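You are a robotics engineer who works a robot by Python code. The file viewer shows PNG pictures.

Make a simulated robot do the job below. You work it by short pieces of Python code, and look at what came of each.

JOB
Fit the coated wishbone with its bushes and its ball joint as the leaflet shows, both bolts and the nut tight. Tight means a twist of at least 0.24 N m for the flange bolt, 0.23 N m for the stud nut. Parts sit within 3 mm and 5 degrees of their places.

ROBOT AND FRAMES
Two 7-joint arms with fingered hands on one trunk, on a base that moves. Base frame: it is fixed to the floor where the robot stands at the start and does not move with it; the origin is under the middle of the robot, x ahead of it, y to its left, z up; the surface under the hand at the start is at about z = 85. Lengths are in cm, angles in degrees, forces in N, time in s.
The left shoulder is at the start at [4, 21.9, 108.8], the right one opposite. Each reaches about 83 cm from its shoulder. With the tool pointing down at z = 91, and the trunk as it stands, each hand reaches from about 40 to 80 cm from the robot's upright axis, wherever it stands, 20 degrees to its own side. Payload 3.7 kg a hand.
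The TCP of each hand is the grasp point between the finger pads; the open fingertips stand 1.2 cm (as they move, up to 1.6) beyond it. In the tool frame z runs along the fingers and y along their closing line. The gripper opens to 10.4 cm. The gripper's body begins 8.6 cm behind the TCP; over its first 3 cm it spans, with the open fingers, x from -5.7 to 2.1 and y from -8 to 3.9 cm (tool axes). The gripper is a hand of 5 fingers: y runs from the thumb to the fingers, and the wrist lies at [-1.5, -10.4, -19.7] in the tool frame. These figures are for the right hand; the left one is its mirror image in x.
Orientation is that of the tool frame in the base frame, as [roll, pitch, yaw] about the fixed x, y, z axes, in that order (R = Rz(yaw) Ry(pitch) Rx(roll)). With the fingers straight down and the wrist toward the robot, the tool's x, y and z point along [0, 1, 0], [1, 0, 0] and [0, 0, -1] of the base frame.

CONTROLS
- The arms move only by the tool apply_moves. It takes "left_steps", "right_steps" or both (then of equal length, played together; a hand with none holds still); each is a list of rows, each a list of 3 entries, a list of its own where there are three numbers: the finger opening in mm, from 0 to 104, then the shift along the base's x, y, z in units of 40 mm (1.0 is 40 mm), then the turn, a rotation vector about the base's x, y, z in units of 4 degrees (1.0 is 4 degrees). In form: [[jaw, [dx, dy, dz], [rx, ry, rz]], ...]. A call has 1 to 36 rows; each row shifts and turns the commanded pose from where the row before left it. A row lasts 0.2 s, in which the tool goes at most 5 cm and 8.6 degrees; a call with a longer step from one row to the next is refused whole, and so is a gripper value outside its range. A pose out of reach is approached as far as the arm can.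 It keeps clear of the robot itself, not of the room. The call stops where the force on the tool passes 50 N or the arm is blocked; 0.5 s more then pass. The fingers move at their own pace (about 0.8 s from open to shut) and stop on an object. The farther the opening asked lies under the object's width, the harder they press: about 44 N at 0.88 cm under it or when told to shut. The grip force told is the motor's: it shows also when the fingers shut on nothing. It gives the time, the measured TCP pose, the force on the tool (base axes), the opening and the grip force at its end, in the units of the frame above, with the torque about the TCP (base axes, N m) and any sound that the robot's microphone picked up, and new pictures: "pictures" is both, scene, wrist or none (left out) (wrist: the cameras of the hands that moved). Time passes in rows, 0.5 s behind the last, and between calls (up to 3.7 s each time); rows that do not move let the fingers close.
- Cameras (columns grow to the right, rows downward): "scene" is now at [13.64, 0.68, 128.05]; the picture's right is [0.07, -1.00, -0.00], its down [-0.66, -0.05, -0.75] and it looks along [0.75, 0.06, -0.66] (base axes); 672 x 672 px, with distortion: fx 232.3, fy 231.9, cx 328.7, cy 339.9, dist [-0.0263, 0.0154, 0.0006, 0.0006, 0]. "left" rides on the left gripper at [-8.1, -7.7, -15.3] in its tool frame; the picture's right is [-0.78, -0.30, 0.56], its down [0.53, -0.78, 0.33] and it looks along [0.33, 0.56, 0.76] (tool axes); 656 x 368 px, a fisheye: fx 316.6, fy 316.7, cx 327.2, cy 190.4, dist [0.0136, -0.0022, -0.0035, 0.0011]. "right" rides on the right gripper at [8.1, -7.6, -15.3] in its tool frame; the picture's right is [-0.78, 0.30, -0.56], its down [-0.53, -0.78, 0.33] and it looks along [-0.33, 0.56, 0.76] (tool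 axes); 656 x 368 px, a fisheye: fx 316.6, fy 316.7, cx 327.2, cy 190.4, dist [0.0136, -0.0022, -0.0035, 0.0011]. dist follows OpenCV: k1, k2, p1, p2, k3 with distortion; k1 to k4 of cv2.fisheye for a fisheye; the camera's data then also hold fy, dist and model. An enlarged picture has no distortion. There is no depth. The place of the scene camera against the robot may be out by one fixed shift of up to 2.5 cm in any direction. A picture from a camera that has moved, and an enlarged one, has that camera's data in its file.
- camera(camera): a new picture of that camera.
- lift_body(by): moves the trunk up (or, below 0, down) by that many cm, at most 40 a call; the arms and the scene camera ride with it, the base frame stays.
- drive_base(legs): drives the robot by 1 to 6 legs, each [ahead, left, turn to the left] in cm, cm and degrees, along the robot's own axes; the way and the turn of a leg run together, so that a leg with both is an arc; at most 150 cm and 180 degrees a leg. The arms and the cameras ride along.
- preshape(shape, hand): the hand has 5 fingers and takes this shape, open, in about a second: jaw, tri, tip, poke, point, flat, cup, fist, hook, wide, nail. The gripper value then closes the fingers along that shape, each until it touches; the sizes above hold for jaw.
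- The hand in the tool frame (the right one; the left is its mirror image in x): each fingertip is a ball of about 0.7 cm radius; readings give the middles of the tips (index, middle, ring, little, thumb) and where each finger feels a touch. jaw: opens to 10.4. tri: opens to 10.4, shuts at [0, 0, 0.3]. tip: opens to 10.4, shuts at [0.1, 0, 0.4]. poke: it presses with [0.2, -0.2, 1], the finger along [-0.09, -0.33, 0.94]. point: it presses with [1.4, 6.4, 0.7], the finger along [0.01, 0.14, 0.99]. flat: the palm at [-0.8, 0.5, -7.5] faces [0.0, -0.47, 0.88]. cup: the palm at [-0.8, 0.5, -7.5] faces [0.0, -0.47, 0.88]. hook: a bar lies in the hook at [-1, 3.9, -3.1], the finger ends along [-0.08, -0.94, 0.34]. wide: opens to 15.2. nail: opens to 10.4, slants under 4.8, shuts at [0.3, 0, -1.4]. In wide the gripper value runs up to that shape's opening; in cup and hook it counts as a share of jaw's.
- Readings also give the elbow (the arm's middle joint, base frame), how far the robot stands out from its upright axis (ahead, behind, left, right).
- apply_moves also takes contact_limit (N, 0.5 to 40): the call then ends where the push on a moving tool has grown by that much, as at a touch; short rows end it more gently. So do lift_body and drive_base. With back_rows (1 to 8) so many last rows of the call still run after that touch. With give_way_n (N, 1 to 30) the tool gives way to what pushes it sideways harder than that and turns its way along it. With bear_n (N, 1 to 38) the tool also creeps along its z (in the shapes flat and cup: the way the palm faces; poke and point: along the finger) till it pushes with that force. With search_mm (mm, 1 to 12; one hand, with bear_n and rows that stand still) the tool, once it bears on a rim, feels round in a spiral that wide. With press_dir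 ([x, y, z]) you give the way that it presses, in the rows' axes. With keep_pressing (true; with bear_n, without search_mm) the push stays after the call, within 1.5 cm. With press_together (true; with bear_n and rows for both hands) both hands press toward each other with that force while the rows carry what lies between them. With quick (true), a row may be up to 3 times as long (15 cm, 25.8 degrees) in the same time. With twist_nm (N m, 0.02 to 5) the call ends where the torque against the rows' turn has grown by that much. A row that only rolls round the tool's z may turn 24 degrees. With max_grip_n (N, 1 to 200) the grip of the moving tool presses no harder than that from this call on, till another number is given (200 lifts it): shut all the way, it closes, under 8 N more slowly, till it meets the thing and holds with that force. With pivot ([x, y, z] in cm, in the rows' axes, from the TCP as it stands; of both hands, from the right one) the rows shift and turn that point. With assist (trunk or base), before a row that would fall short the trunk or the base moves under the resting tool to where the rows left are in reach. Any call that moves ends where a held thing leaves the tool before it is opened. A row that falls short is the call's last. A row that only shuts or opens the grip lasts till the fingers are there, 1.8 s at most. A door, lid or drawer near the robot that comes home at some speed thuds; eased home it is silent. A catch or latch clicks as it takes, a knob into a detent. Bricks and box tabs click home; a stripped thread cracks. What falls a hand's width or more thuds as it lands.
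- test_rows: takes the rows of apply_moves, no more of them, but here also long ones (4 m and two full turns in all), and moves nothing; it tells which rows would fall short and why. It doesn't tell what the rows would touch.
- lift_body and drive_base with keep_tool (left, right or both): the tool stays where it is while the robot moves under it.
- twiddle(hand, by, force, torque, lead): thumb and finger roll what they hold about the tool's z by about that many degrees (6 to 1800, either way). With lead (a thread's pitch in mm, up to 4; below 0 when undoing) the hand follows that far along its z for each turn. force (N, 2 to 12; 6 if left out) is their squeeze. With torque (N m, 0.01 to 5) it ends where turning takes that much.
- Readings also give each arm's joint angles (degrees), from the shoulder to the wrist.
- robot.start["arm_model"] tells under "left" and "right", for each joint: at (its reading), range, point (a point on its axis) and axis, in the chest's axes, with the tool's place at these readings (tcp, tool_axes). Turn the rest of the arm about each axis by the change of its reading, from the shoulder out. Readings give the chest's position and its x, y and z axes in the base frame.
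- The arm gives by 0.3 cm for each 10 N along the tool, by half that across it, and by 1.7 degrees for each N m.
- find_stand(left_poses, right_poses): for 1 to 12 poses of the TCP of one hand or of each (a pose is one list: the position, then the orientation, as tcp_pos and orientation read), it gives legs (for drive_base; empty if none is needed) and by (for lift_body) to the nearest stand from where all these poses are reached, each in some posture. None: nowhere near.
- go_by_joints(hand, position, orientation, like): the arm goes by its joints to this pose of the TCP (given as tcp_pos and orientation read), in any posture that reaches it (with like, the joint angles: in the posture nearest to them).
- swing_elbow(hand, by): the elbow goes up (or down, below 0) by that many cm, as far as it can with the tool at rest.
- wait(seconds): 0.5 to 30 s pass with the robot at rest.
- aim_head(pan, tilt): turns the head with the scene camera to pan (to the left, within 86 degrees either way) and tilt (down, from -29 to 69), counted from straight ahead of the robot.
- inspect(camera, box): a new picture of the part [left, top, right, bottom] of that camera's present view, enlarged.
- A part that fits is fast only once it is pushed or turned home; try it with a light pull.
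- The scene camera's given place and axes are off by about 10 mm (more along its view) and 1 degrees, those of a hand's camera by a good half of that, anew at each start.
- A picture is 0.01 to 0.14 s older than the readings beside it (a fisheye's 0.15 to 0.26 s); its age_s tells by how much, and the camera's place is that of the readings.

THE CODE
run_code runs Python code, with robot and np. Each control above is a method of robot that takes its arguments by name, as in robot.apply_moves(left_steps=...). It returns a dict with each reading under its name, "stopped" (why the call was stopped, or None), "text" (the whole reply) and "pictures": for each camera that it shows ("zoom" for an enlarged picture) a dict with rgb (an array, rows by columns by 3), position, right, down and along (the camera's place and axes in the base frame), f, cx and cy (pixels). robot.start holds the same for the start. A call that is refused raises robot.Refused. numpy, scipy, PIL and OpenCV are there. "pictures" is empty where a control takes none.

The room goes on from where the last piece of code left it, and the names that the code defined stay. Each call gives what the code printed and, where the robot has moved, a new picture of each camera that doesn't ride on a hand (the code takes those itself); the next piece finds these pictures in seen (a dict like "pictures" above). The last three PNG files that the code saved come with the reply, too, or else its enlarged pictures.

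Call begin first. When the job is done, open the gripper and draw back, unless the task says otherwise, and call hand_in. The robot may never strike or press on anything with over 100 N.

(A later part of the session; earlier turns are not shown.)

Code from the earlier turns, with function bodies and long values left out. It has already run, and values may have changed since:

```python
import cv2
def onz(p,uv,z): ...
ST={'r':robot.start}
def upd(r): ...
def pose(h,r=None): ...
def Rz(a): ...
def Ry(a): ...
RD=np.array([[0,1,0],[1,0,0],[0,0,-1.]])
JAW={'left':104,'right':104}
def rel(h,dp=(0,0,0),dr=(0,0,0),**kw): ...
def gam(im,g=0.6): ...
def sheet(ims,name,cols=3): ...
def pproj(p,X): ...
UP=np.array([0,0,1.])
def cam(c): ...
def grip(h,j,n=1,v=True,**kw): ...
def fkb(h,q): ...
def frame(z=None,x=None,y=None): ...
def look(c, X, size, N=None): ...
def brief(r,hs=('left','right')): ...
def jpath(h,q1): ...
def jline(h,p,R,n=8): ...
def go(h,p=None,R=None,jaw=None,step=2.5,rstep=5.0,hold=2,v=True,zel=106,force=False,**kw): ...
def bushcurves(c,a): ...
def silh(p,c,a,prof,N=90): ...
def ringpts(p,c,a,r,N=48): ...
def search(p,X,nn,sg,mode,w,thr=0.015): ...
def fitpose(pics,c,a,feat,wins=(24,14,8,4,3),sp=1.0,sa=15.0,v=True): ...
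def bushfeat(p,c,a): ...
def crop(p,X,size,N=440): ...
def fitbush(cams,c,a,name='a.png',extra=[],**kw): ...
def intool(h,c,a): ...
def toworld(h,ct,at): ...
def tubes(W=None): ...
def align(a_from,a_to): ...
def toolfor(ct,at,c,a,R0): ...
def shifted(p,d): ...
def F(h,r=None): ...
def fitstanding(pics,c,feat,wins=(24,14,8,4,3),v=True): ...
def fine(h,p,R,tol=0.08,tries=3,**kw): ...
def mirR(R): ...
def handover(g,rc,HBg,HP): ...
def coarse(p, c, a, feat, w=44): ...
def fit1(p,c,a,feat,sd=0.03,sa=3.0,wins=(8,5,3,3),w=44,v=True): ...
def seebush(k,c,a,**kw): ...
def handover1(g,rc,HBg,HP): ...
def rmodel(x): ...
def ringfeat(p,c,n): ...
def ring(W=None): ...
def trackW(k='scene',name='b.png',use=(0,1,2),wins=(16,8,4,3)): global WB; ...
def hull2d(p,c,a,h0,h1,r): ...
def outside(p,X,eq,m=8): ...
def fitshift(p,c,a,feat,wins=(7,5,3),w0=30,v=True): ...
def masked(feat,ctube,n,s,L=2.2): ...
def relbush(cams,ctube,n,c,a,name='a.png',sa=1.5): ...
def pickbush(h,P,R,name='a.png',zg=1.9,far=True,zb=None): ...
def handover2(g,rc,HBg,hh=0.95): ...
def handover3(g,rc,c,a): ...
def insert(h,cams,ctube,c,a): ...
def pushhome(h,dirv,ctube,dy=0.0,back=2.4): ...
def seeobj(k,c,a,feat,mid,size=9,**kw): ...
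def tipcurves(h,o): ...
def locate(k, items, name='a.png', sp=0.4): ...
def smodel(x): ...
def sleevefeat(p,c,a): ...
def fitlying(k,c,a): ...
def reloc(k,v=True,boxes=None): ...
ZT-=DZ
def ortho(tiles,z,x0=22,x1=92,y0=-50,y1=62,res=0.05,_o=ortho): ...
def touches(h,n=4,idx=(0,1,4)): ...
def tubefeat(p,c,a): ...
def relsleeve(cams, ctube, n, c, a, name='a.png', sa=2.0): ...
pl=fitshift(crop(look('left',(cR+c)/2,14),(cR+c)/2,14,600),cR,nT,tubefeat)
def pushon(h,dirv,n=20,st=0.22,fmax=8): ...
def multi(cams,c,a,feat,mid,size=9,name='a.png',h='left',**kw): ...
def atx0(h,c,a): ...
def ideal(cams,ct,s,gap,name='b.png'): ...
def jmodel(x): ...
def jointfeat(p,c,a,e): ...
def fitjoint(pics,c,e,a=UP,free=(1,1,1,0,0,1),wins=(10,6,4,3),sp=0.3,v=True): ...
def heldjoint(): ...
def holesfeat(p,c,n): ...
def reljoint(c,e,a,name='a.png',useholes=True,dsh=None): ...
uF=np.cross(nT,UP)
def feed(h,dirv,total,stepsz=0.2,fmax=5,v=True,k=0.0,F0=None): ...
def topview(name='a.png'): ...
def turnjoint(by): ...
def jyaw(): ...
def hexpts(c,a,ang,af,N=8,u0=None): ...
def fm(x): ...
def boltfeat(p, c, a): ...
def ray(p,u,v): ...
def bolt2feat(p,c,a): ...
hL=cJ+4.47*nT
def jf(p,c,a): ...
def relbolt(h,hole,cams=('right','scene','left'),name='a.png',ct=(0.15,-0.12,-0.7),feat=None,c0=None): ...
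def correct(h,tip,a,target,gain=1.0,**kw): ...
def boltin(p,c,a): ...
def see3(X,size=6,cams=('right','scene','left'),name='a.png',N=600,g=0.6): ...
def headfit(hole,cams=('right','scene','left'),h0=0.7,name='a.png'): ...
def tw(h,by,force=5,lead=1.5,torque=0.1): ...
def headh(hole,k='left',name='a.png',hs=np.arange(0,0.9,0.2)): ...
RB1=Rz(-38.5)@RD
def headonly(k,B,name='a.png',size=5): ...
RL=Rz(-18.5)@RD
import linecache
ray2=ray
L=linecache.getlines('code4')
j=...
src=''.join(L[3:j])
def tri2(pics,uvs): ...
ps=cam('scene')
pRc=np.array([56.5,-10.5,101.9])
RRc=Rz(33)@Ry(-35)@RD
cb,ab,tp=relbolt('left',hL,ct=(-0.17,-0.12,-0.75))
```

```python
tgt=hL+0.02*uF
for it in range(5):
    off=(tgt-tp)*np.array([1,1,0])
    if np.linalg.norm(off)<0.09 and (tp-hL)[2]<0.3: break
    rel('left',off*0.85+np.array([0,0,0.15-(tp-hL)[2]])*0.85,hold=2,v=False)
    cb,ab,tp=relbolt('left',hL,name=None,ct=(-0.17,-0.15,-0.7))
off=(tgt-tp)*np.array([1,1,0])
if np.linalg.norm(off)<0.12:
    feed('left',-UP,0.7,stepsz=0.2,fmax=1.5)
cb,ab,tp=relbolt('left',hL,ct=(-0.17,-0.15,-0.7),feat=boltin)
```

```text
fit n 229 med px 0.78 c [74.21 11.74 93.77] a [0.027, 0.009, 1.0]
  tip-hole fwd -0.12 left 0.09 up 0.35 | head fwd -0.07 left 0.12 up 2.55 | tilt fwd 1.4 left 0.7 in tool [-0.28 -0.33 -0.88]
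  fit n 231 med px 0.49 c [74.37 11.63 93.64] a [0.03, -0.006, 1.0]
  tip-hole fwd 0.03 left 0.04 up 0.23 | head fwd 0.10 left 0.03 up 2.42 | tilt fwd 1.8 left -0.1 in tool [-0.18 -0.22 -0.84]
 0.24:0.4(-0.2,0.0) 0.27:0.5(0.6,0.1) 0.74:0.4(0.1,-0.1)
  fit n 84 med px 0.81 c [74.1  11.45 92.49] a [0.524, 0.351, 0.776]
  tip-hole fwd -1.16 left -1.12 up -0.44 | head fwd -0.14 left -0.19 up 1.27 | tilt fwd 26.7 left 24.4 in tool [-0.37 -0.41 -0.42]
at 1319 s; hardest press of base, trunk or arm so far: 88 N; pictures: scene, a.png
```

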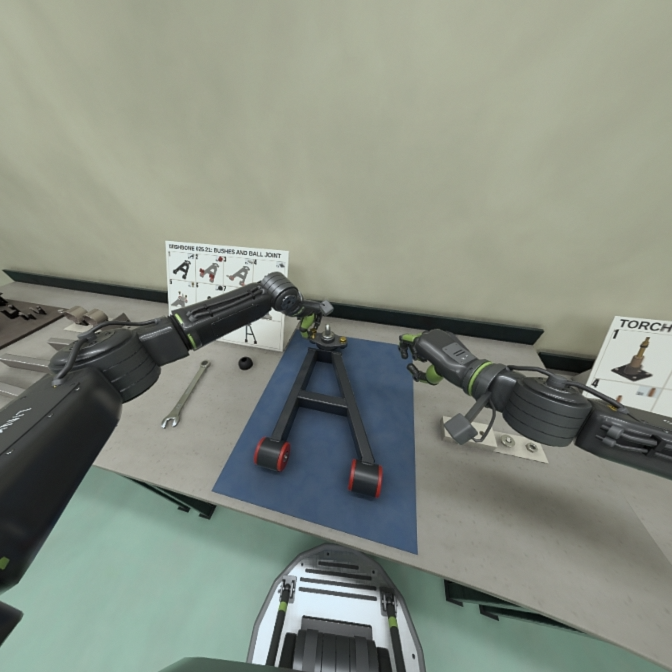

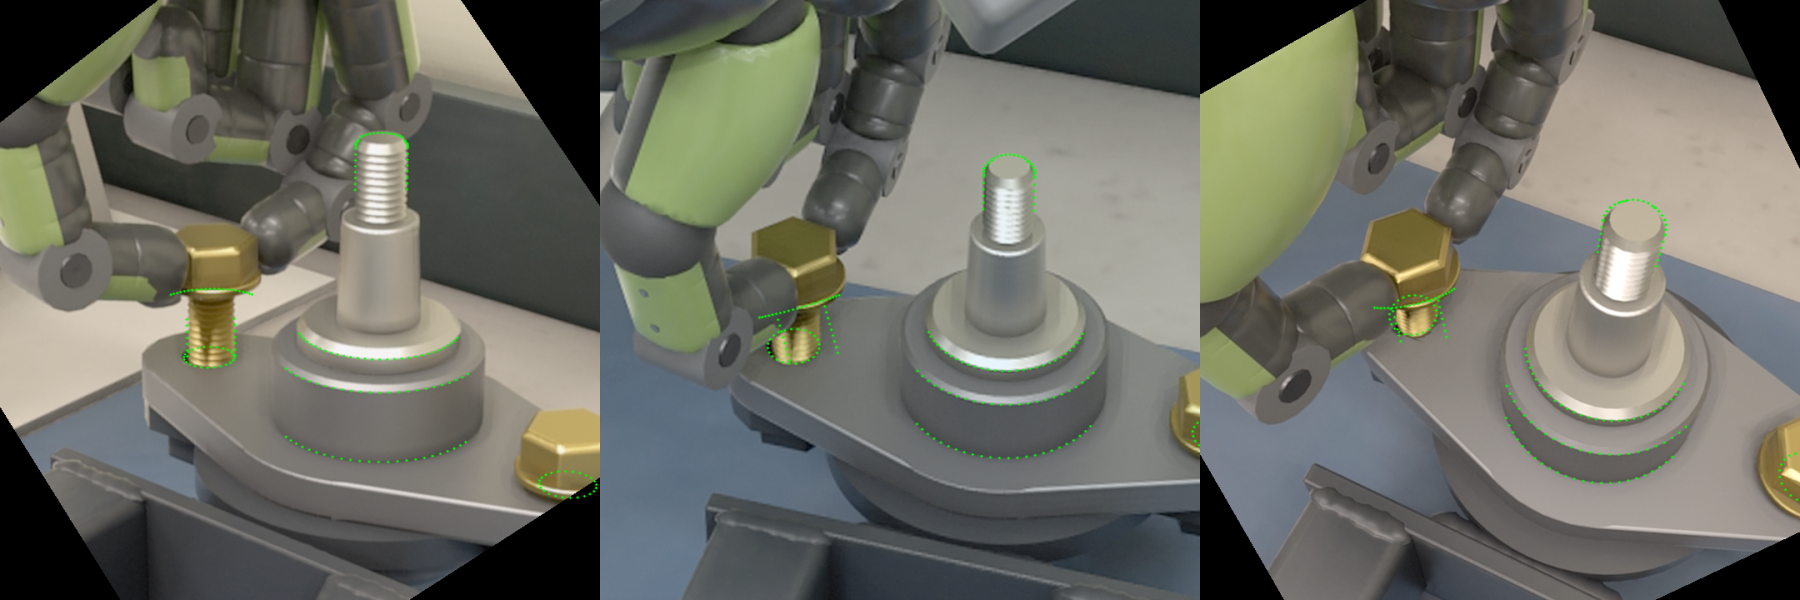

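```python
feed('left',-UP,1.3,stepsz=0.15,fmax=1.8)
touches('left',n=1)
headh(hL,('right','left'))
```

```text
0.02:0.1(0.2,-0.2) 0.02:0.3(-0.1,-0.2) 0.33:0.2(0.2,0.3) 0.52:0.1(0.6,0.2) 0.52:0.2(0.0,0.2) 0.73:0.4(1.4,0.5) 0.87:-0.4(2.4,1.7)
  touch [[-0.23, 0.92, -0.75], [nan, nan, nan], [-0.38, -1.13, -0.73]] tips [[-0.39, 1.42, -1.44], [0.87, -0.3, -5.69], [-0.19, -1.68, -1.35]] open 1.39 grip 10.1 F [-2.02  2.74  1.09]
at 1328 s; hardest press of base, trunk or arm so far: 88 N; pictures: scene, a.png
```

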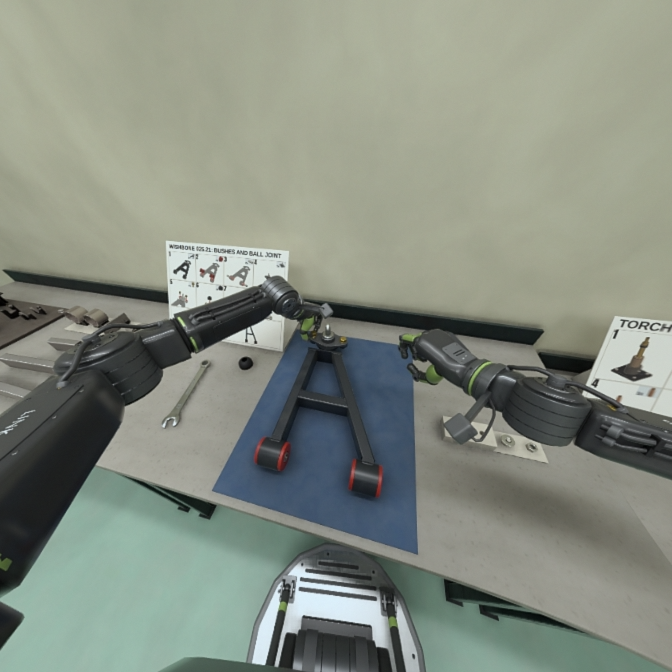

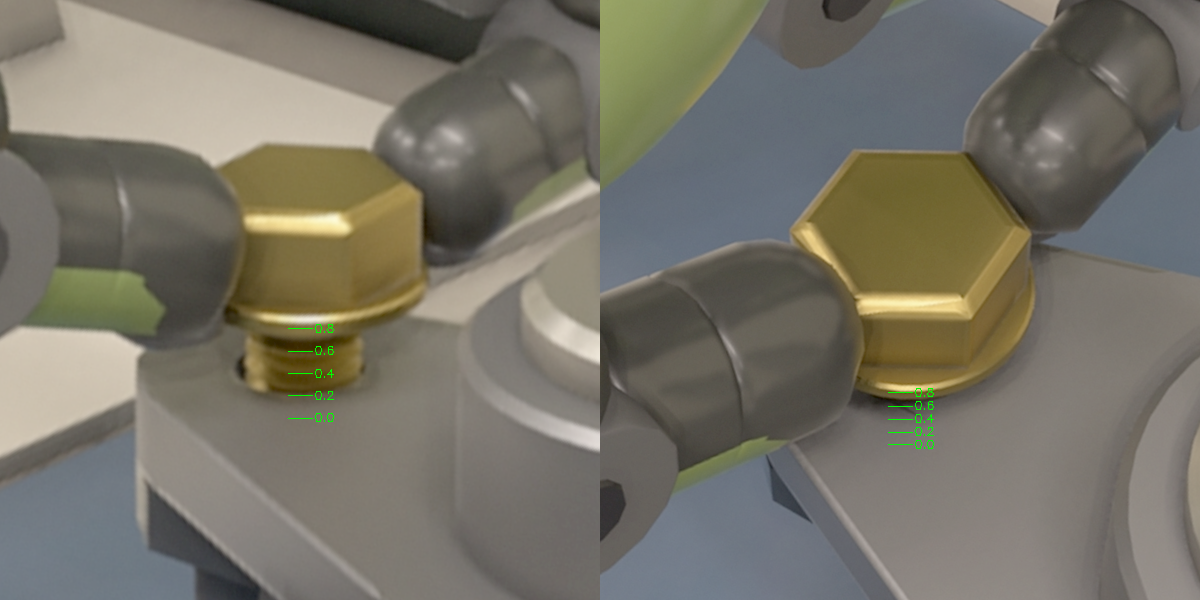

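```python
rel('left',(-0.06,0.1,0.0),hold=2)
touches('left',n=1)
r=tw('left',180)
headh(hL,('right','left'))
```

```text
L p [74.68, 11.76, 91.31] o [179.9, 0.1, 71.5] F [1.36, -0.07, 0.21] T [-0.01, 0.0, -0.02] open 1.43 grip 6.9 q [74, 26, -80, 68, 60, -53, 28] elb 113
   left_touch : [[-0.18, 0.94, -0.82], None, None, None, [-0.36, -1.12, -0.96]]
  touch [[-0.2, 1.03, -0.7], [nan, nan, nan], [-0.15, -1.09, -0.83]] tips [[-0.3, 1.46, -1.43], [0.93, -0.25, -5.76], [-0.24, -1.56, -1.46]] open 1.43 grip 10.3 F [ 2.73 -0.48  0.33] 
time_s: 1344.5 | left_tcp_pos: [74.57, 11.97, 91.18] | left_orientation: [179.9, 0.2, 71.5] | left_ft_force: [-0.3, 0.6, 0.0] | left_ft_torque: [-0.02, 0.01, -0.01] | left_opening: 2.22 | left_grip_force: 0.1 | left_fingertips: [[-0.25, 1.94, -1.26], [0.91, -0.27, -5.08], [2.49, -0.43, -5.91], [3.64, -0.69, -6.57], [-0.29, -1.94, -1.51]] | fingers rolled: 178.0 | strokes: 7
at 1344 s; hardest press of base, trunk or arm so far: 88 N; pictures: scene, a.png
```

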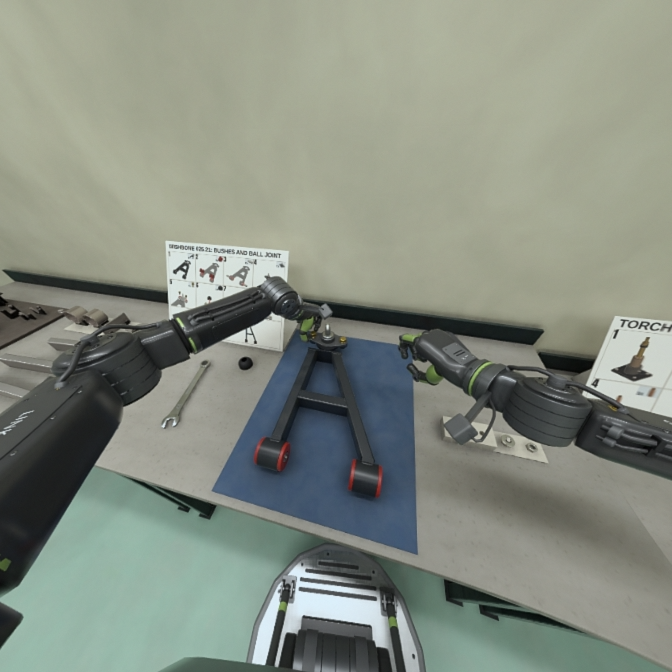

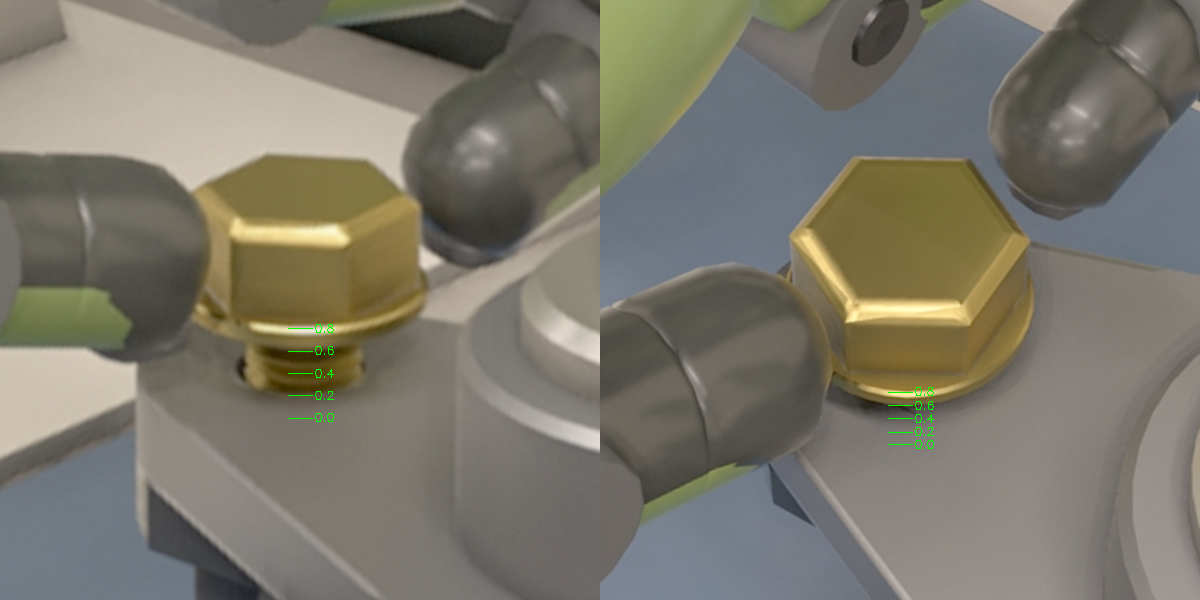

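```python
r=tw('left',600,lead=2.0)
headh(hL,('right','left'))
```

```text
time_s: 1384.5 | left_tcp_pos: [74.48, 11.95, 90.88] | left_orientation: [179.9, 0.2, 71.5] | left_ft_force: [0.0, -0.3, -0.4] | left_mean force: [1.3, -0.3, 0.4] | left_ft_torque: [-0.01, 0.01, 0.02] | left_opening: 2.18 | left_grip_force: 0.1 | left_fingertips: [[-0.25, 1.94, -1.26], [0.94, -0.32, -4.87], [2.49, -0.67, -5.68], [3.51, -0.73, -6.43], [-0.29, -1.96, -1.64]] | fingers rolled: 598.0 | strokes: 19
at 1385 s; hardest press of base, trunk or arm so far: 88 N; pictures: scene, a.png
```

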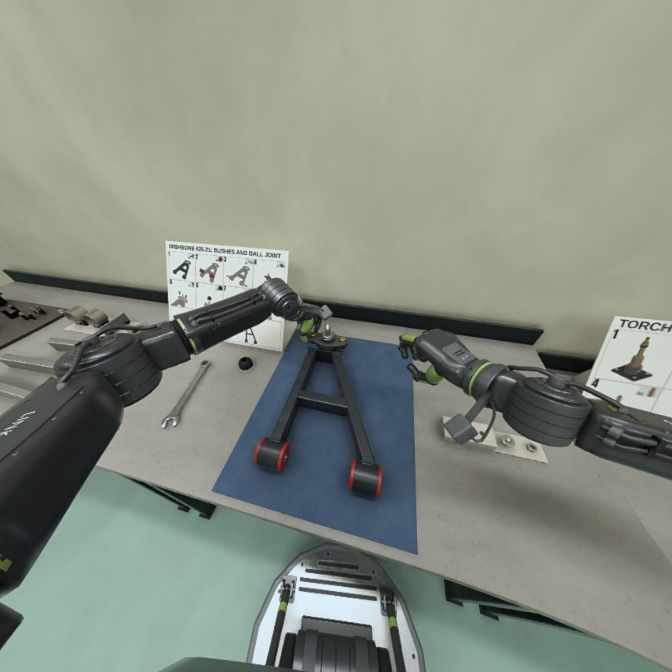

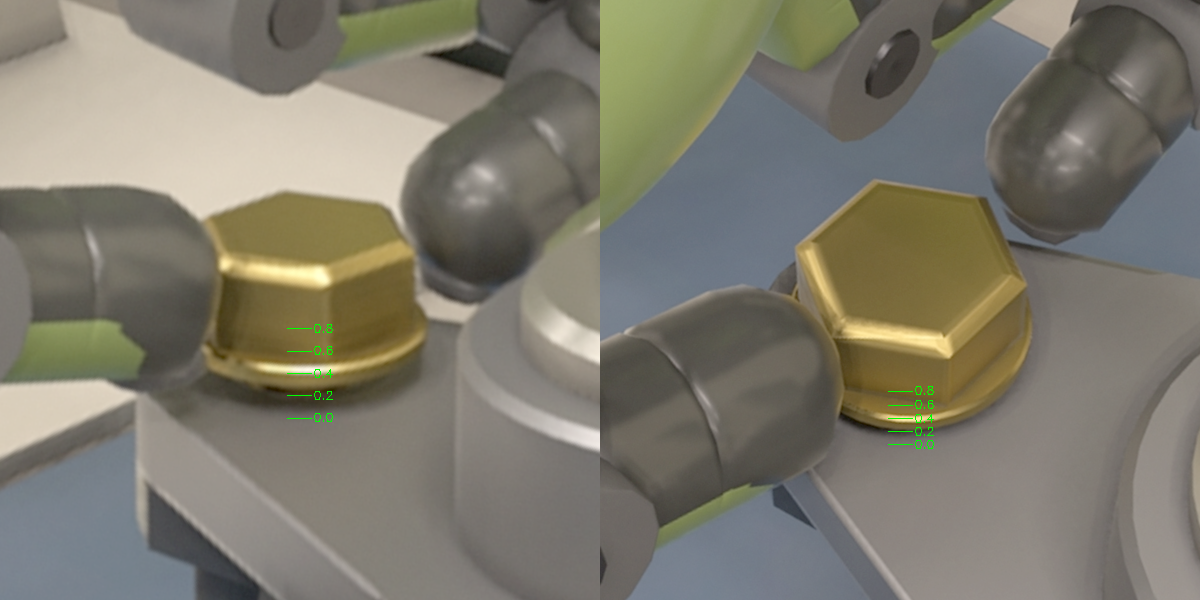

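```python
r=tw('left',600,lead=1.5,torque=0.08)
print(r['stopped'])
headh(hL,('right','left'))
```

```text
time_s: 1424.5 | left_tcp_pos: [74.61, 11.82, 90.49] | left_orientation: [179.9, 0.2, 71.5] | left_ft_force: [0.1, -0.7, -0.1] | left_mean force: [0.97, 0.14, 0.43] | left_ft_torque: [-0.01, 0.01, -0.02] | left_opening: 2.22 | left_grip_force: 0.1 | left_fingertips: [[-0.24, 2.03, -1.33], [0.74, -0.27, -4.87], [2.49, -0.6, -5.82], [3.51, -0.73, -6.43], [-0.31, -1.8, -1.54]] | fingers rolled: 601.0 | strokes: 19
None
at 1424 s; hardest press of base, trunk or arm so far: 88 N; pictures: scene, a.png
```

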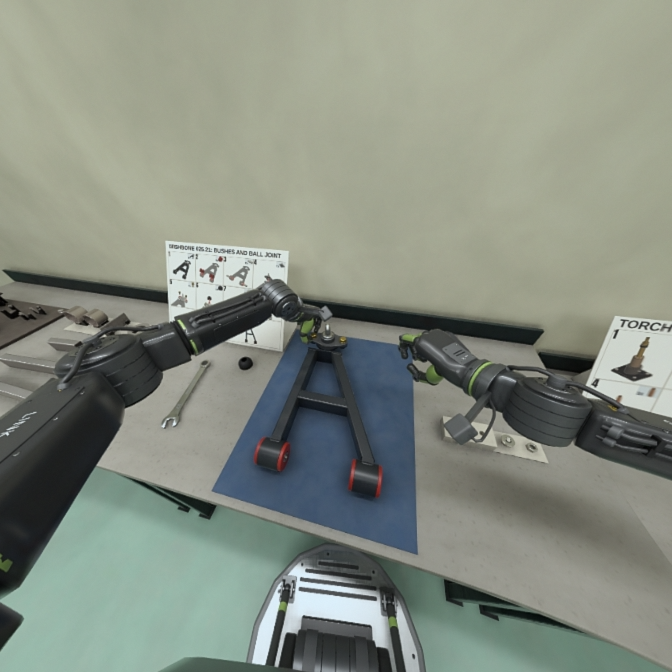

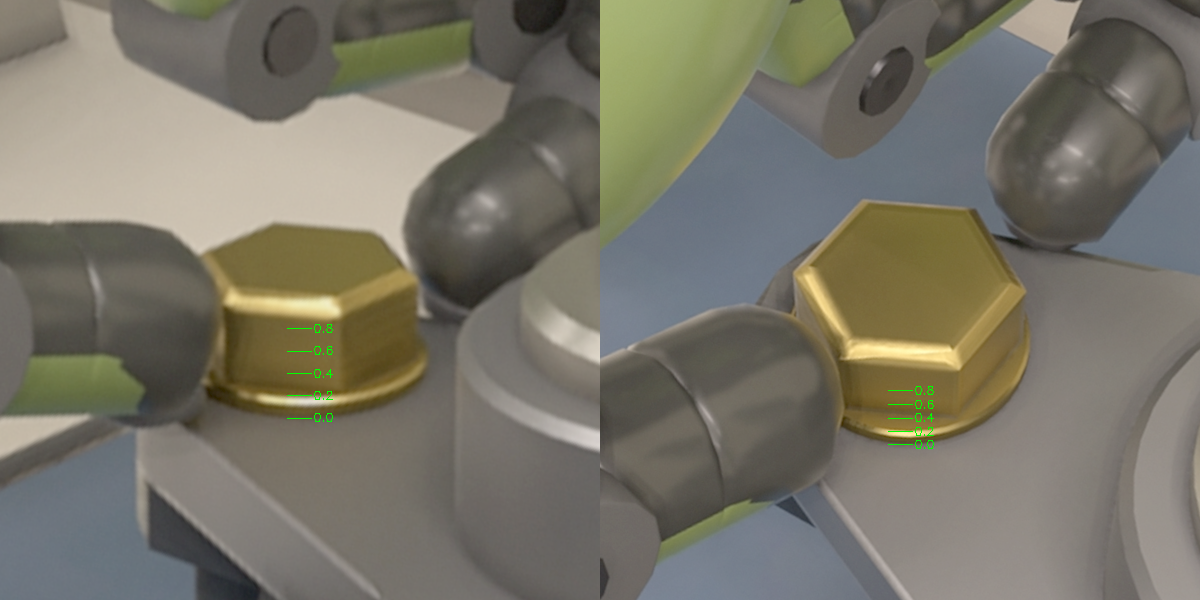

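```python
from scipy import ndimage as ndi
def rect(p,c,size=3.0,N=300):
    u=(np.arange(N)-(N-1)/2)*size/N; Y,Xx=np.meshgrid(-u,-u)   # up in the picture = +x, left = +y
    P=np.stack([c[0]+Xx,c[1]+Y,np.full_like(Xx,c[2])],-1).reshape(-1,3); uv=pproj(p,P).reshape(N,N,2).astype(np.float32)
    return cv2.remap(p['rgb'],uv[...,0],uv[...,1],cv2.INTER_LINEAR)
def hexang(k,top,af=1.56,show=True):
    # yaw (mod 60) of the normals of the flats
    pic=crop(look(k,top,6),top,4.5,600); N=300; size=3.6; im=rect(pic,top,size,N); g=ndi.gaussian_filter(im.astype(float),(1.2,1.2,0))
    gy=np.gradient(g,axis=0); gx=np.gradient(g,axis=1); best=[]
    s=N/size
    for ang in np.arange(0,60,1.0):
        tot=np.zeros((41,41))
        for j in range(6):
            t=np.radians(ang+60*j); n=np.array([-np.sin(t),-np.cos(t)])   # picture (col,row) of the normal
            e=np.sqrt(np.minimum(np.sqrt(((gx*n[0]+gy*n[1])**2).sum(-1)),8)); acc=0
            for l in np.linspace(-0.36,0.36,9):
                q=(N-1)/2+s*(n*af/2+l*np.array([-n[1],n[0]])); i0,j0=int(round(q[1])),int(round(q[0]))
                acc=acc+e[i0-20:i0+21,j0-20:j0+21]
            tot+=acc
        i,j=np.unravel_index(tot.argmax(),tot.shape); best.append((tot.max(),ang,j-20,i-20))
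    b=max(best); sc=np.array([x[0] for x in best]); w=np.clip(sc-(sc.max()-0.25*(sc.max()-sc.min())),0,None)
    ang=np.degrees(np.angle((w*np.exp(6j*np.radians(np.arange(60)))).sum()))/6%60
    out=gam(im,0.6).copy()
    pts=np.array([[(N-1)/2+b[2]-s*af/2/np.cos(np.pi/6)*np.sin(np.radians(ang+30+60*j)),(N-1)/2+b[3]-s*af/2/np.cos(np.pi/6)*np.cos(np.radians(ang+30+60*j))] for j in range(6)])
    for q in pts: cv2.circle(out,(int(q[0]),int(q[1])),2,(0,255,0),-1)
    cv2.putText(out,'%.1f'%ang,(5,20),0,0.6,(0,255,0),2)
    return ang,out,top+np.array([-b[3],-b[2],0])/s
a0,i0,_=hexang('left',hL+[0,0,0.97]); 
r=tw('left',60,force=6,lead=None,torque=0.08)
a1,i1,_=hexang('left',hL+[0,0,0.97]); 
r=tw('left',30,force=8,lead=None,torque=0.08)
a2,i2,_=hexang('left',hL+[0,0,0.97]); print(a0,a1,a2)
sheet([i0,i1,i2],'a.png',3)
```

```text
time_s: 1433.3 | left_tcp_pos: [74.61, 11.81, 90.49] | left_orientation: [179.9, 0.2, 71.5] | left_ft_force: [-0.4, 0.1, -0.4] | left_mean force: [0.69, -0.12, 0.28] | left_ft_torque: [0.02, 0.0, -0.03] | left_opening: 2.35 | left_grip_force: 0.1 | left_fingertips: [[-0.28, 1.9, -1.44], [0.83, -0.23, -4.57], [2.45, -0.7, -5.28], [3.65, -0.74, -6.16], [-0.15, -1.87, -1.54]] | fingers rolled: 58.0 | strokes: 3
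time_s: 1440.6 | left_tcp_pos: [74.62, 11.82, 90.49] | left_orientation: [179.9, 0.2, 71.5] | left_ft_force: [0.0, 0.0, 0.2] | left_mean force: [0.95, -0.21, 0.45] | left_ft_torque: [0.01, 0.01, -0.01] | left_opening: 2.3 | left_grip_force: 0.0 | left_fingertips: [[-0.28, 1.9, -1.44], [0.83, -0.23, -4.57], [2.48, -0.54, -5.45], [3.65, -0.74, -6.16], [-0.21, -1.89, -1.57]] | fingers rolled: 28.0 | strokes: 2
21.986546189150527 21.696691041225936 21.5193535824567
at 1441 s; hardest press of base, trunk or arm so far: 88 N; pictures: scene, a.png
```

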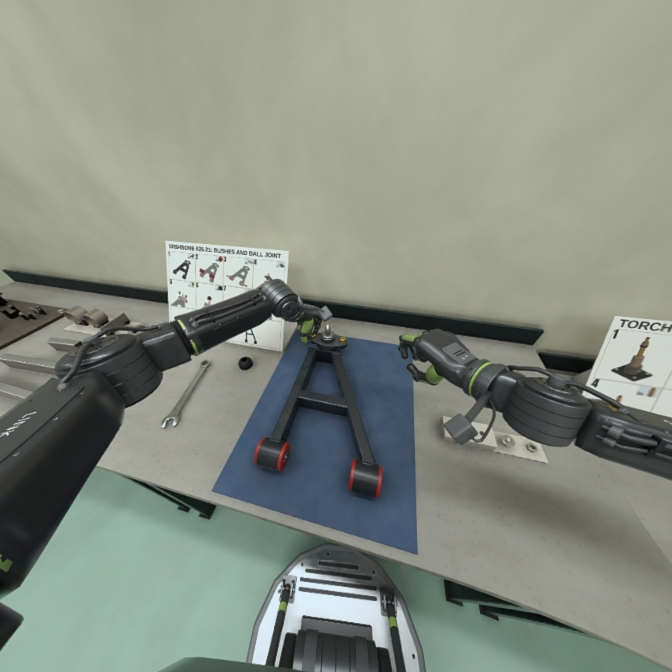

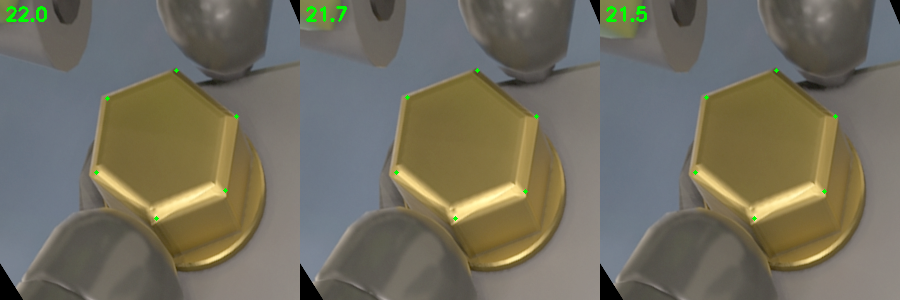

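```python
grip('left',28)
p0,R0=pose('left')
piv=p0+R0@np.array([-0.25,0,0])
rel('left',(0,0,0.35),hold=0)
Rn=Rz(21.6)@RD
print(jline('left',piv-Rn@np.array([-0.25,0,0]),Rn,n=3))
go('left',piv-Rn@np.array([-0.25,0,0])+[0,0,0.35],Rn,rstep=4)
p0,R0=pose('left')
a,im,cc=hexang('left',hL+[0,0,0.97]); print(a)
pics=see3(hL+np.array([0,0,1.5]),12,cams=('left','right','scene'))
```

```text
L p [74.62, 11.81, 90.51] o [179.9, 0.2, 71.5] F [-0.44, 0.4, 0.15] T [0.04, 0.0, 0.02] open 2.76 grip 0.0 q [74, 26, -80, 67, 59, -53, 28] elb 112
   tips [[-0.14, 2.1, -1.35], [0.79, -0.39, -4.68], [2.45, -0.73, -5.58], [3.62, -0.84, -6.18], [-0.16, -2.08, -1.49]]
L p [74.54, 11.88, 90.94] o [179.9, 0.2, 71.5] F [0.1, -0.3, 1.0] T [0.03, 0.01, -0.02] open 2.76 grip 0.0 q [74, 26, -80, 67, 59, -53, 28] elb 113
[[ 74.04  23.48 -80.58  68.57  49.54 -59.42  46.35   0.01   0.05 112.39]
 [ 74.04  20.54 -81.01  68.04  42.87 -67.23  61.76   0.     0.04 112.23]
 [ 74.19  16.53 -81.21  64.94  39.02 -75.19  74.32   0.     0.03 112.15]]
L p [74.36, 11.75, 91.03] o [180.0, -0.1, 111.7] F [-0.05, -0.07, -0.07] T [-0.01, -0.02, 0.0] open 2.76 grip 0.1 q [76, 17, -83, 66, 41, -75, 76] elb 113
21.643841592661683
at 1445 s; hardest press of base, trunk or arm so far: 88 N; pictures: scene, a.png
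```

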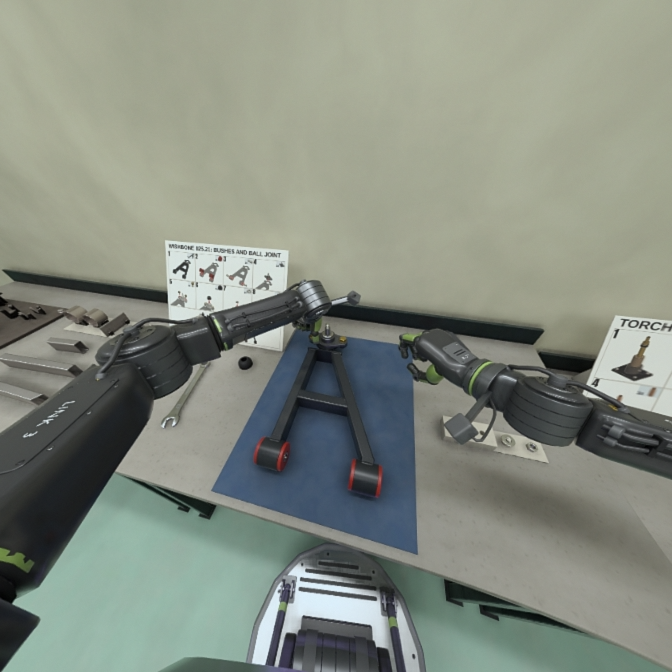

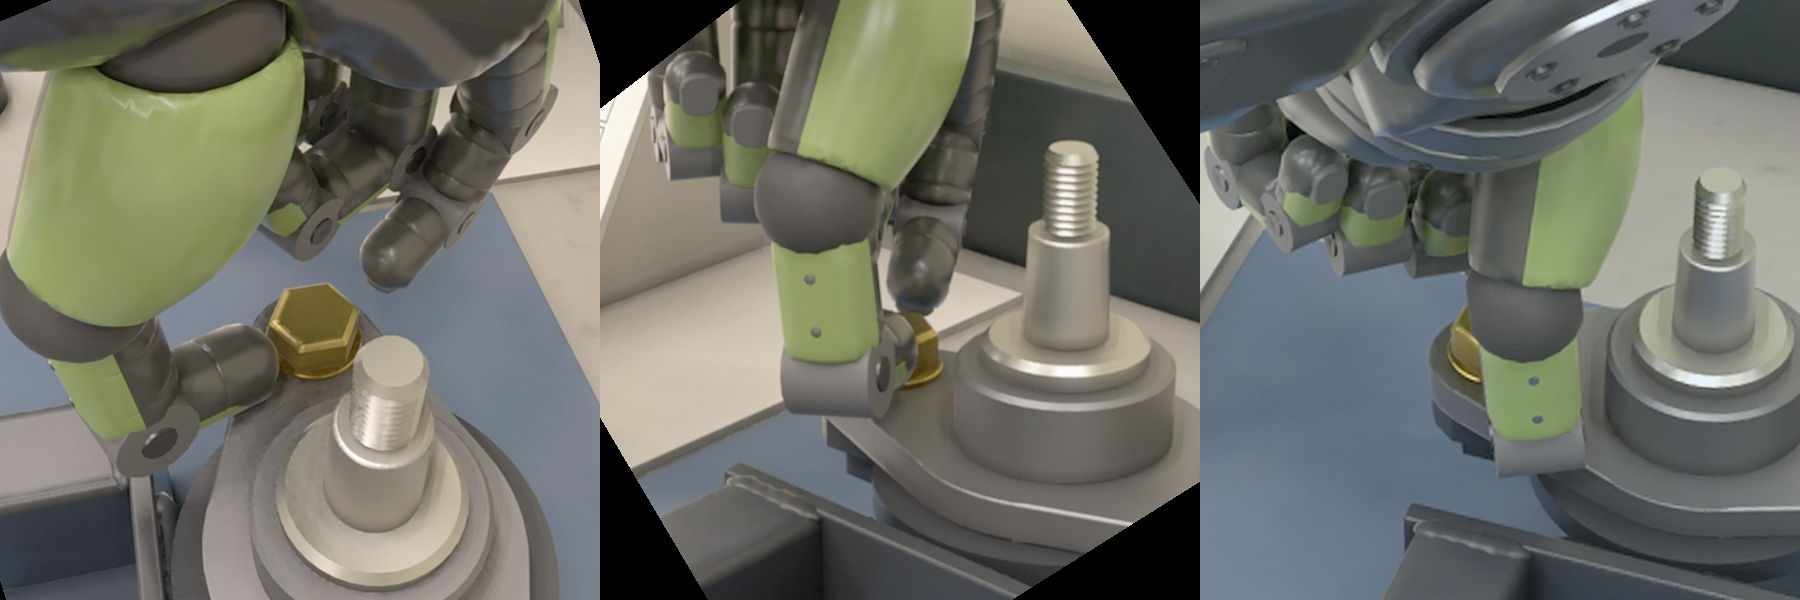

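```python
grip('left',24)
feed('left',-UP,0.9,stepsz=0.12,fmax=1.5)
grip('left',0,max_grip_n=8)
touches('left',n=2)
grip('left',0,max_grip_n=20)
touches('left',n=3)
pics=see3(hL+np.array([0,0,0.7]),6,cams=('left',))
```

```text
L p [74.36, 11.75, 91.01] o [180.0, -0.1, 111.6] F [-0.18, -0.01, 0.06] T [-0.02, 0.02, -0.01] open 2.44 grip 0.1 q [76, 17, -83, 66, 41, -75, 76] elb 113
   tips [[-0.3, 1.88, -1.47], [0.86, -0.26, -4.89], [2.45, -0.73, -5.58], [3.68, -0.81, -6.3], [-0.17, -1.85, -1.6]]
 0.12:0.1(0.0,-0.2) 0.37:-0.3(0.0,-0.1) 0.45:-0.1(0.1,0.0) 0.47:-0.4(0.3,-0.3) 0.70:-1.2(0.1,-0.1) 0.70:-2.8(-0.1,0.2)
L p [74.67, 11.87, 90.38] o [179.9, -0.1, 111.7] F [1.22, 0.56, 3.61] T [0.02, -0.02, 0.0] open 1.7 grip 0.1 q [76, 17, -83, 65, 40, -74, 76] elb 113
   left_touch : [[-0.53, 1.03, -0.56], None, None, None, [-0.25, -1.28, -1.18]]
   tips [[-0.27, 1.4, -1.26], [0.85, -0.36, -4.67], [2.47, -0.73, -5.52], [3.71, -0.8, -6.2], [-0.14, -1.94, -1.51]]
  touch [[-0.31, 0.84, -0.67], [nan, nan, nan], [-0.1, -1.16, -0.76]] tips [[-0.28, 1.32, -1.3], [0.88, -0.34, -4.94], [-0.17, -1.8, -1.45]] open 1.29 grip 7.9 F [2.5  1.18 4.39] 
L p [74.53, 11.84, 90.49] o [179.8, 0.0, 111.4] F [1.17, 0.38, 5.52] T [-0.08, 0.01, -0.16] open 1.27 grip 19.8 q [76, 17, -83, 66, 40, -74, 75] elb 113
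   left_touch : [[-0.15, 0.9, -0.77], None, None, None, [-0.06, -1.18, -0.7]]
   tips [[-0.24, 1.37, -1.25], [0.92, -0.3, -5.84], [2.5, -0.67, -6.33], [3.51, -0.7, -6.9], [-0.2, -1.65, -1.39]]
  touch [[-0.12, 0.91, -0.7], [nan, nan, nan], [-0.11, -1.2, -0.73]] tips [[-0.24, 1.37, -1.25], [0.94, -0.17, -5.94], [-0.2, -1.65, -1.39]] open 1.26 grip 19.9 F [2.08 0.07 4.93]
at 1457 s; hardest press of base, trunk or arm so far: 88 N; pictures: scene, a.png
```

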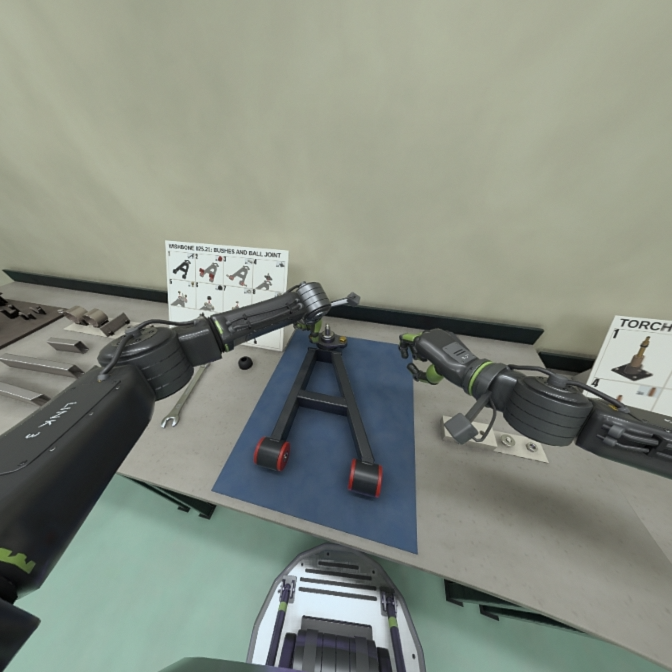

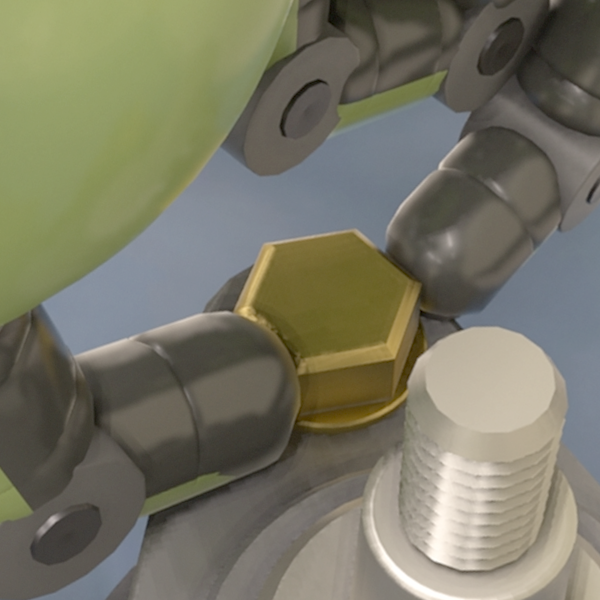

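```python
def torq(h,n=3):
    T=[];Fs=[]
    for i in range(n):
        r=robot.wait(seconds=0.5); upd(r); T.append(r[h+'_ft_torque']); Fs.append(r[h+'_ft_force'])
    return np.mean(T,0),np.mean(Fs,0)
def turn(h,deg,pivt,**kw):
    p0,R0=pose(h); n=max(1,int(np.ceil(abs(deg)/2.0)))
    rows=[[JAW[h],[0,0,0],[0,0,-deg/n/4]] for i in range(n)]
    r=robot.apply_moves(**{h+'_steps':rows},pivot=[float(x) for x in R0@np.array(pivt)],**kw); upd(r); return r
print(JAW)
for i in range(8):
    r=turn('left',3,(-0.2,-0.14,0)); T,Fm=torq('left',2); r=ST['r']
    print(i,'yaw %.1f'%(r['left_orientation'][2]-90),'T',T,'F',Fm,'grip',r['left_grip_force'],'tips',r['left_fingertips'][0],r['left_fingertips'][4],'touch',r.get('left_touch',[None]*5)[0],r.get('left_touch',[None]*5)[4])
    if T[2]>0.33: break
a,im,cc=hexang('left',hL+[0,0,0.97]); print(a)
pics=see3(hL+np.array([0,0,0.7]),6,cams=('left',))
```

```text
{'left': 0.0, 'right': 10.0}
0 yaw 18.9 T [-0.04 -0.03 -0.05] F [ 4.5  -0.05  4.35] grip 20.0 tips [-0.24, 1.37, -1.25] [-0.2, -1.65, -1.39] touch [-0.07, 0.89, -0.69] [-0.11, -1.17, -0.77]
1 yaw 16.2 T [-0.04 -0.01  0.  ] F [1.3 1.1 5.4] grip 20.3 tips [-0.3, 1.24, -1.28] [-0.31, -1.67, -1.43] touch [-0.19, 0.85, -0.73] [0.02, -1.21, -0.73]
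2 yaw 13.2 T [-0.06  0.01  0.06] F [0.9  1.85 5.15] grip 20.0 tips [-0.3, 1.24, -1.28] [-0.33, -1.72, -1.42] touch [-0.13, 0.91, -0.76] [0.03, -1.14, -0.66]
3 yaw 10.1 T [-0.08 -0.01  0.16] F [0.5  1.65 5.25] grip 20.3 tips [-0.3, 1.24, -1.28] [-0.42, -1.71, -1.35] touch [-0.11, 0.92, -0.67] [-0.12, -1.13, -0.67]
4 yaw 7.1 T [-0.03 -0.01  0.11] F [0.85 0.45 5.05] grip 19.7 tips [-0.24, 1.34, -1.33] [-0.38, -1.77, -1.32] touch [-0.13, 0.91, -0.72] [-0.07, -1.19, -0.69]
5 yaw 4.4 T [ 0.   -0.06  0.16] F [0.45 1.3  4.75] grip 20.1 tips [-0.24, 1.34, -1.33] [-0.38, -1.77, -1.32] touch [-0.28, 0.81, -0.71] [-0.15, -1.21, -0.75]
6 yaw 1.5 T [-0.01 -0.08  0.19] F [0.05 3.   4.15] grip 19.9 tips [-0.24, 1.34, -1.33] [-0.22, -1.69, -1.43] touch [-0.42, 0.94, -0.74] [-0.31, -1.18, -0.9]
7 yaw -1.5 T [-0.07 -0.08  0.12] F [2.25 4.6  5.45] grip 20.1 tips [-0.24, 1.34, -1.33] [0.06, -1.65, -1.38] touch [-0.45, 0.96, -0.67] [-0.25, -1.23, -1.01]
22.02617428492455
at 1470 s; hardest press of base, trunk or arm so far: 88 N; pictures: scene, a.png
```

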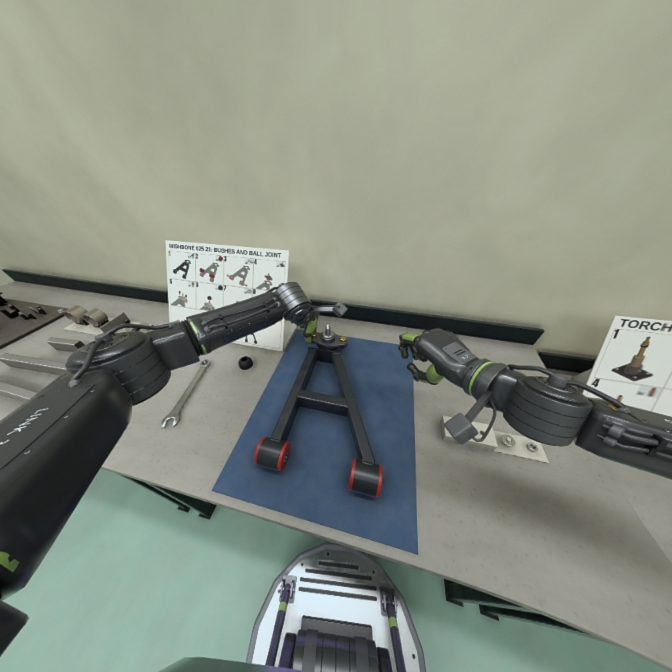

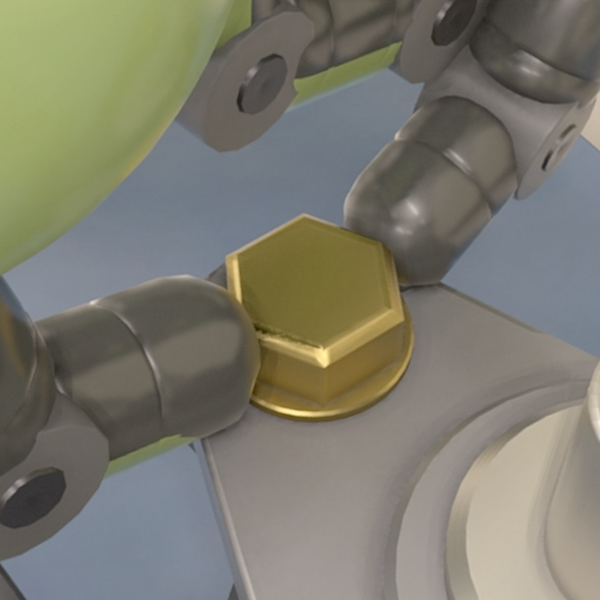

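```python
grip('left',24)
r=turn('left',-15,(-0.22,-0.14,0))
rel('left',(0,0,0.18),hold=1)
grip('left',0,max_grip_n=8)
touches('left',n=2)
grip('left',0,max_grip_n=40)
touches('left',n=3)
print(torq('left'))
pics=see3(hL+np.array([0,0,0.7]),6,cams=('left','right'))
```

```text
L p [74.65, 12.11, 90.62] o [179.7, -0.2, 88.5] F [-0.01, 0.14, 0.26] T [0.0, -0.01, 0.0] open 2.57 grip 0.1 q [75, 24, -82, 70, 48, -61, 52] elb 113
   tips [[-0.18, 1.98, -1.23], [0.85, -0.4, -4.78], [2.51, -0.66, -5.78], [3.58, -0.79, -6.4], [-0.21, -1.96, -1.56]]
L p [74.48, 11.81, 90.4] o [-180.0, -0.3, 103.0] F [0.4, 1.1, 0.5] T [0.01, -0.02, 0.01] open 2.41 grip 0.0 q [74, 20, -82, 68, 42, -70, 67] elb 112
   left_touch : [None, None, None, None, [-0.26, -1.94, -0.72]]
L p [74.45, 11.81, 90.57] o [179.9, -0.2, 103.0] F [-0.17, 0.19, 0.76] T [-0.02, 0.02, 0.03] open 1.34 grip 7.8 q [74, 20, -82, 68, 42, -70, 67] elb 112
   left_touch : [[-0.43, 0.81, -1.11], None, None, None, [-0.1, -0.89, -1.11]]
   tips [[-0.29, 1.3, -1.45], [0.97, -0.31, -5.55], [2.47, -0.65, -6.3], [3.6, -0.82, -6.8], [-0.28, -1.51, -1.52]]
  touch [[-0.51, 0.8, -1.04], [nan, nan, nan], [0.02, -0.92, -1.15]] tips [[-0.29, 1.3, -1.45], [0.94, -0.28, -5.81], [-0.28, -1.51, -1.52]] open 1.33 grip 8.4 F [-1.42 -0.06  2.38] 
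L p [74.46, 11.78, 90.57] o [179.9, -0.2, 103.1] F [-1.25, 0.5, 2.53] T [-0.01, 0.04, -0.05] open 1.23 grip 25.9 q [74, 20, -82, 68, 41, -70, 67] elb 112
   left_touch : [[-0.09, 0.79, -0.95], None, None, None, [0.09, -0.89, -0.97]]
   tips [[-0.37, 1.32, -1.42], [0.89, -0.35, -5.56], [2.5, -0.46, -6.28], [3.59, -0.67, -6.81], [-0.2, -1.55, -1.52]]
  touch [[-0.09, 0.81, -0.89], [nan, nan, nan], [0.12, -0.89, -0.89]] tips [[-0.33, 1.31, -1.38], [0.85, -0.34, -5.61], [-0.19, -1.52, -1.51]] open 1.07 grip 37.8 F [-2.    0.01  3.24] 
(array([-0.05,  0.01, -0.01]), array([-1.9 ,  0.3 ,  3.57]))
at 1481 s; hardest press of base, trunk or arm so far: 88 N; pictures: scene, a.png
```

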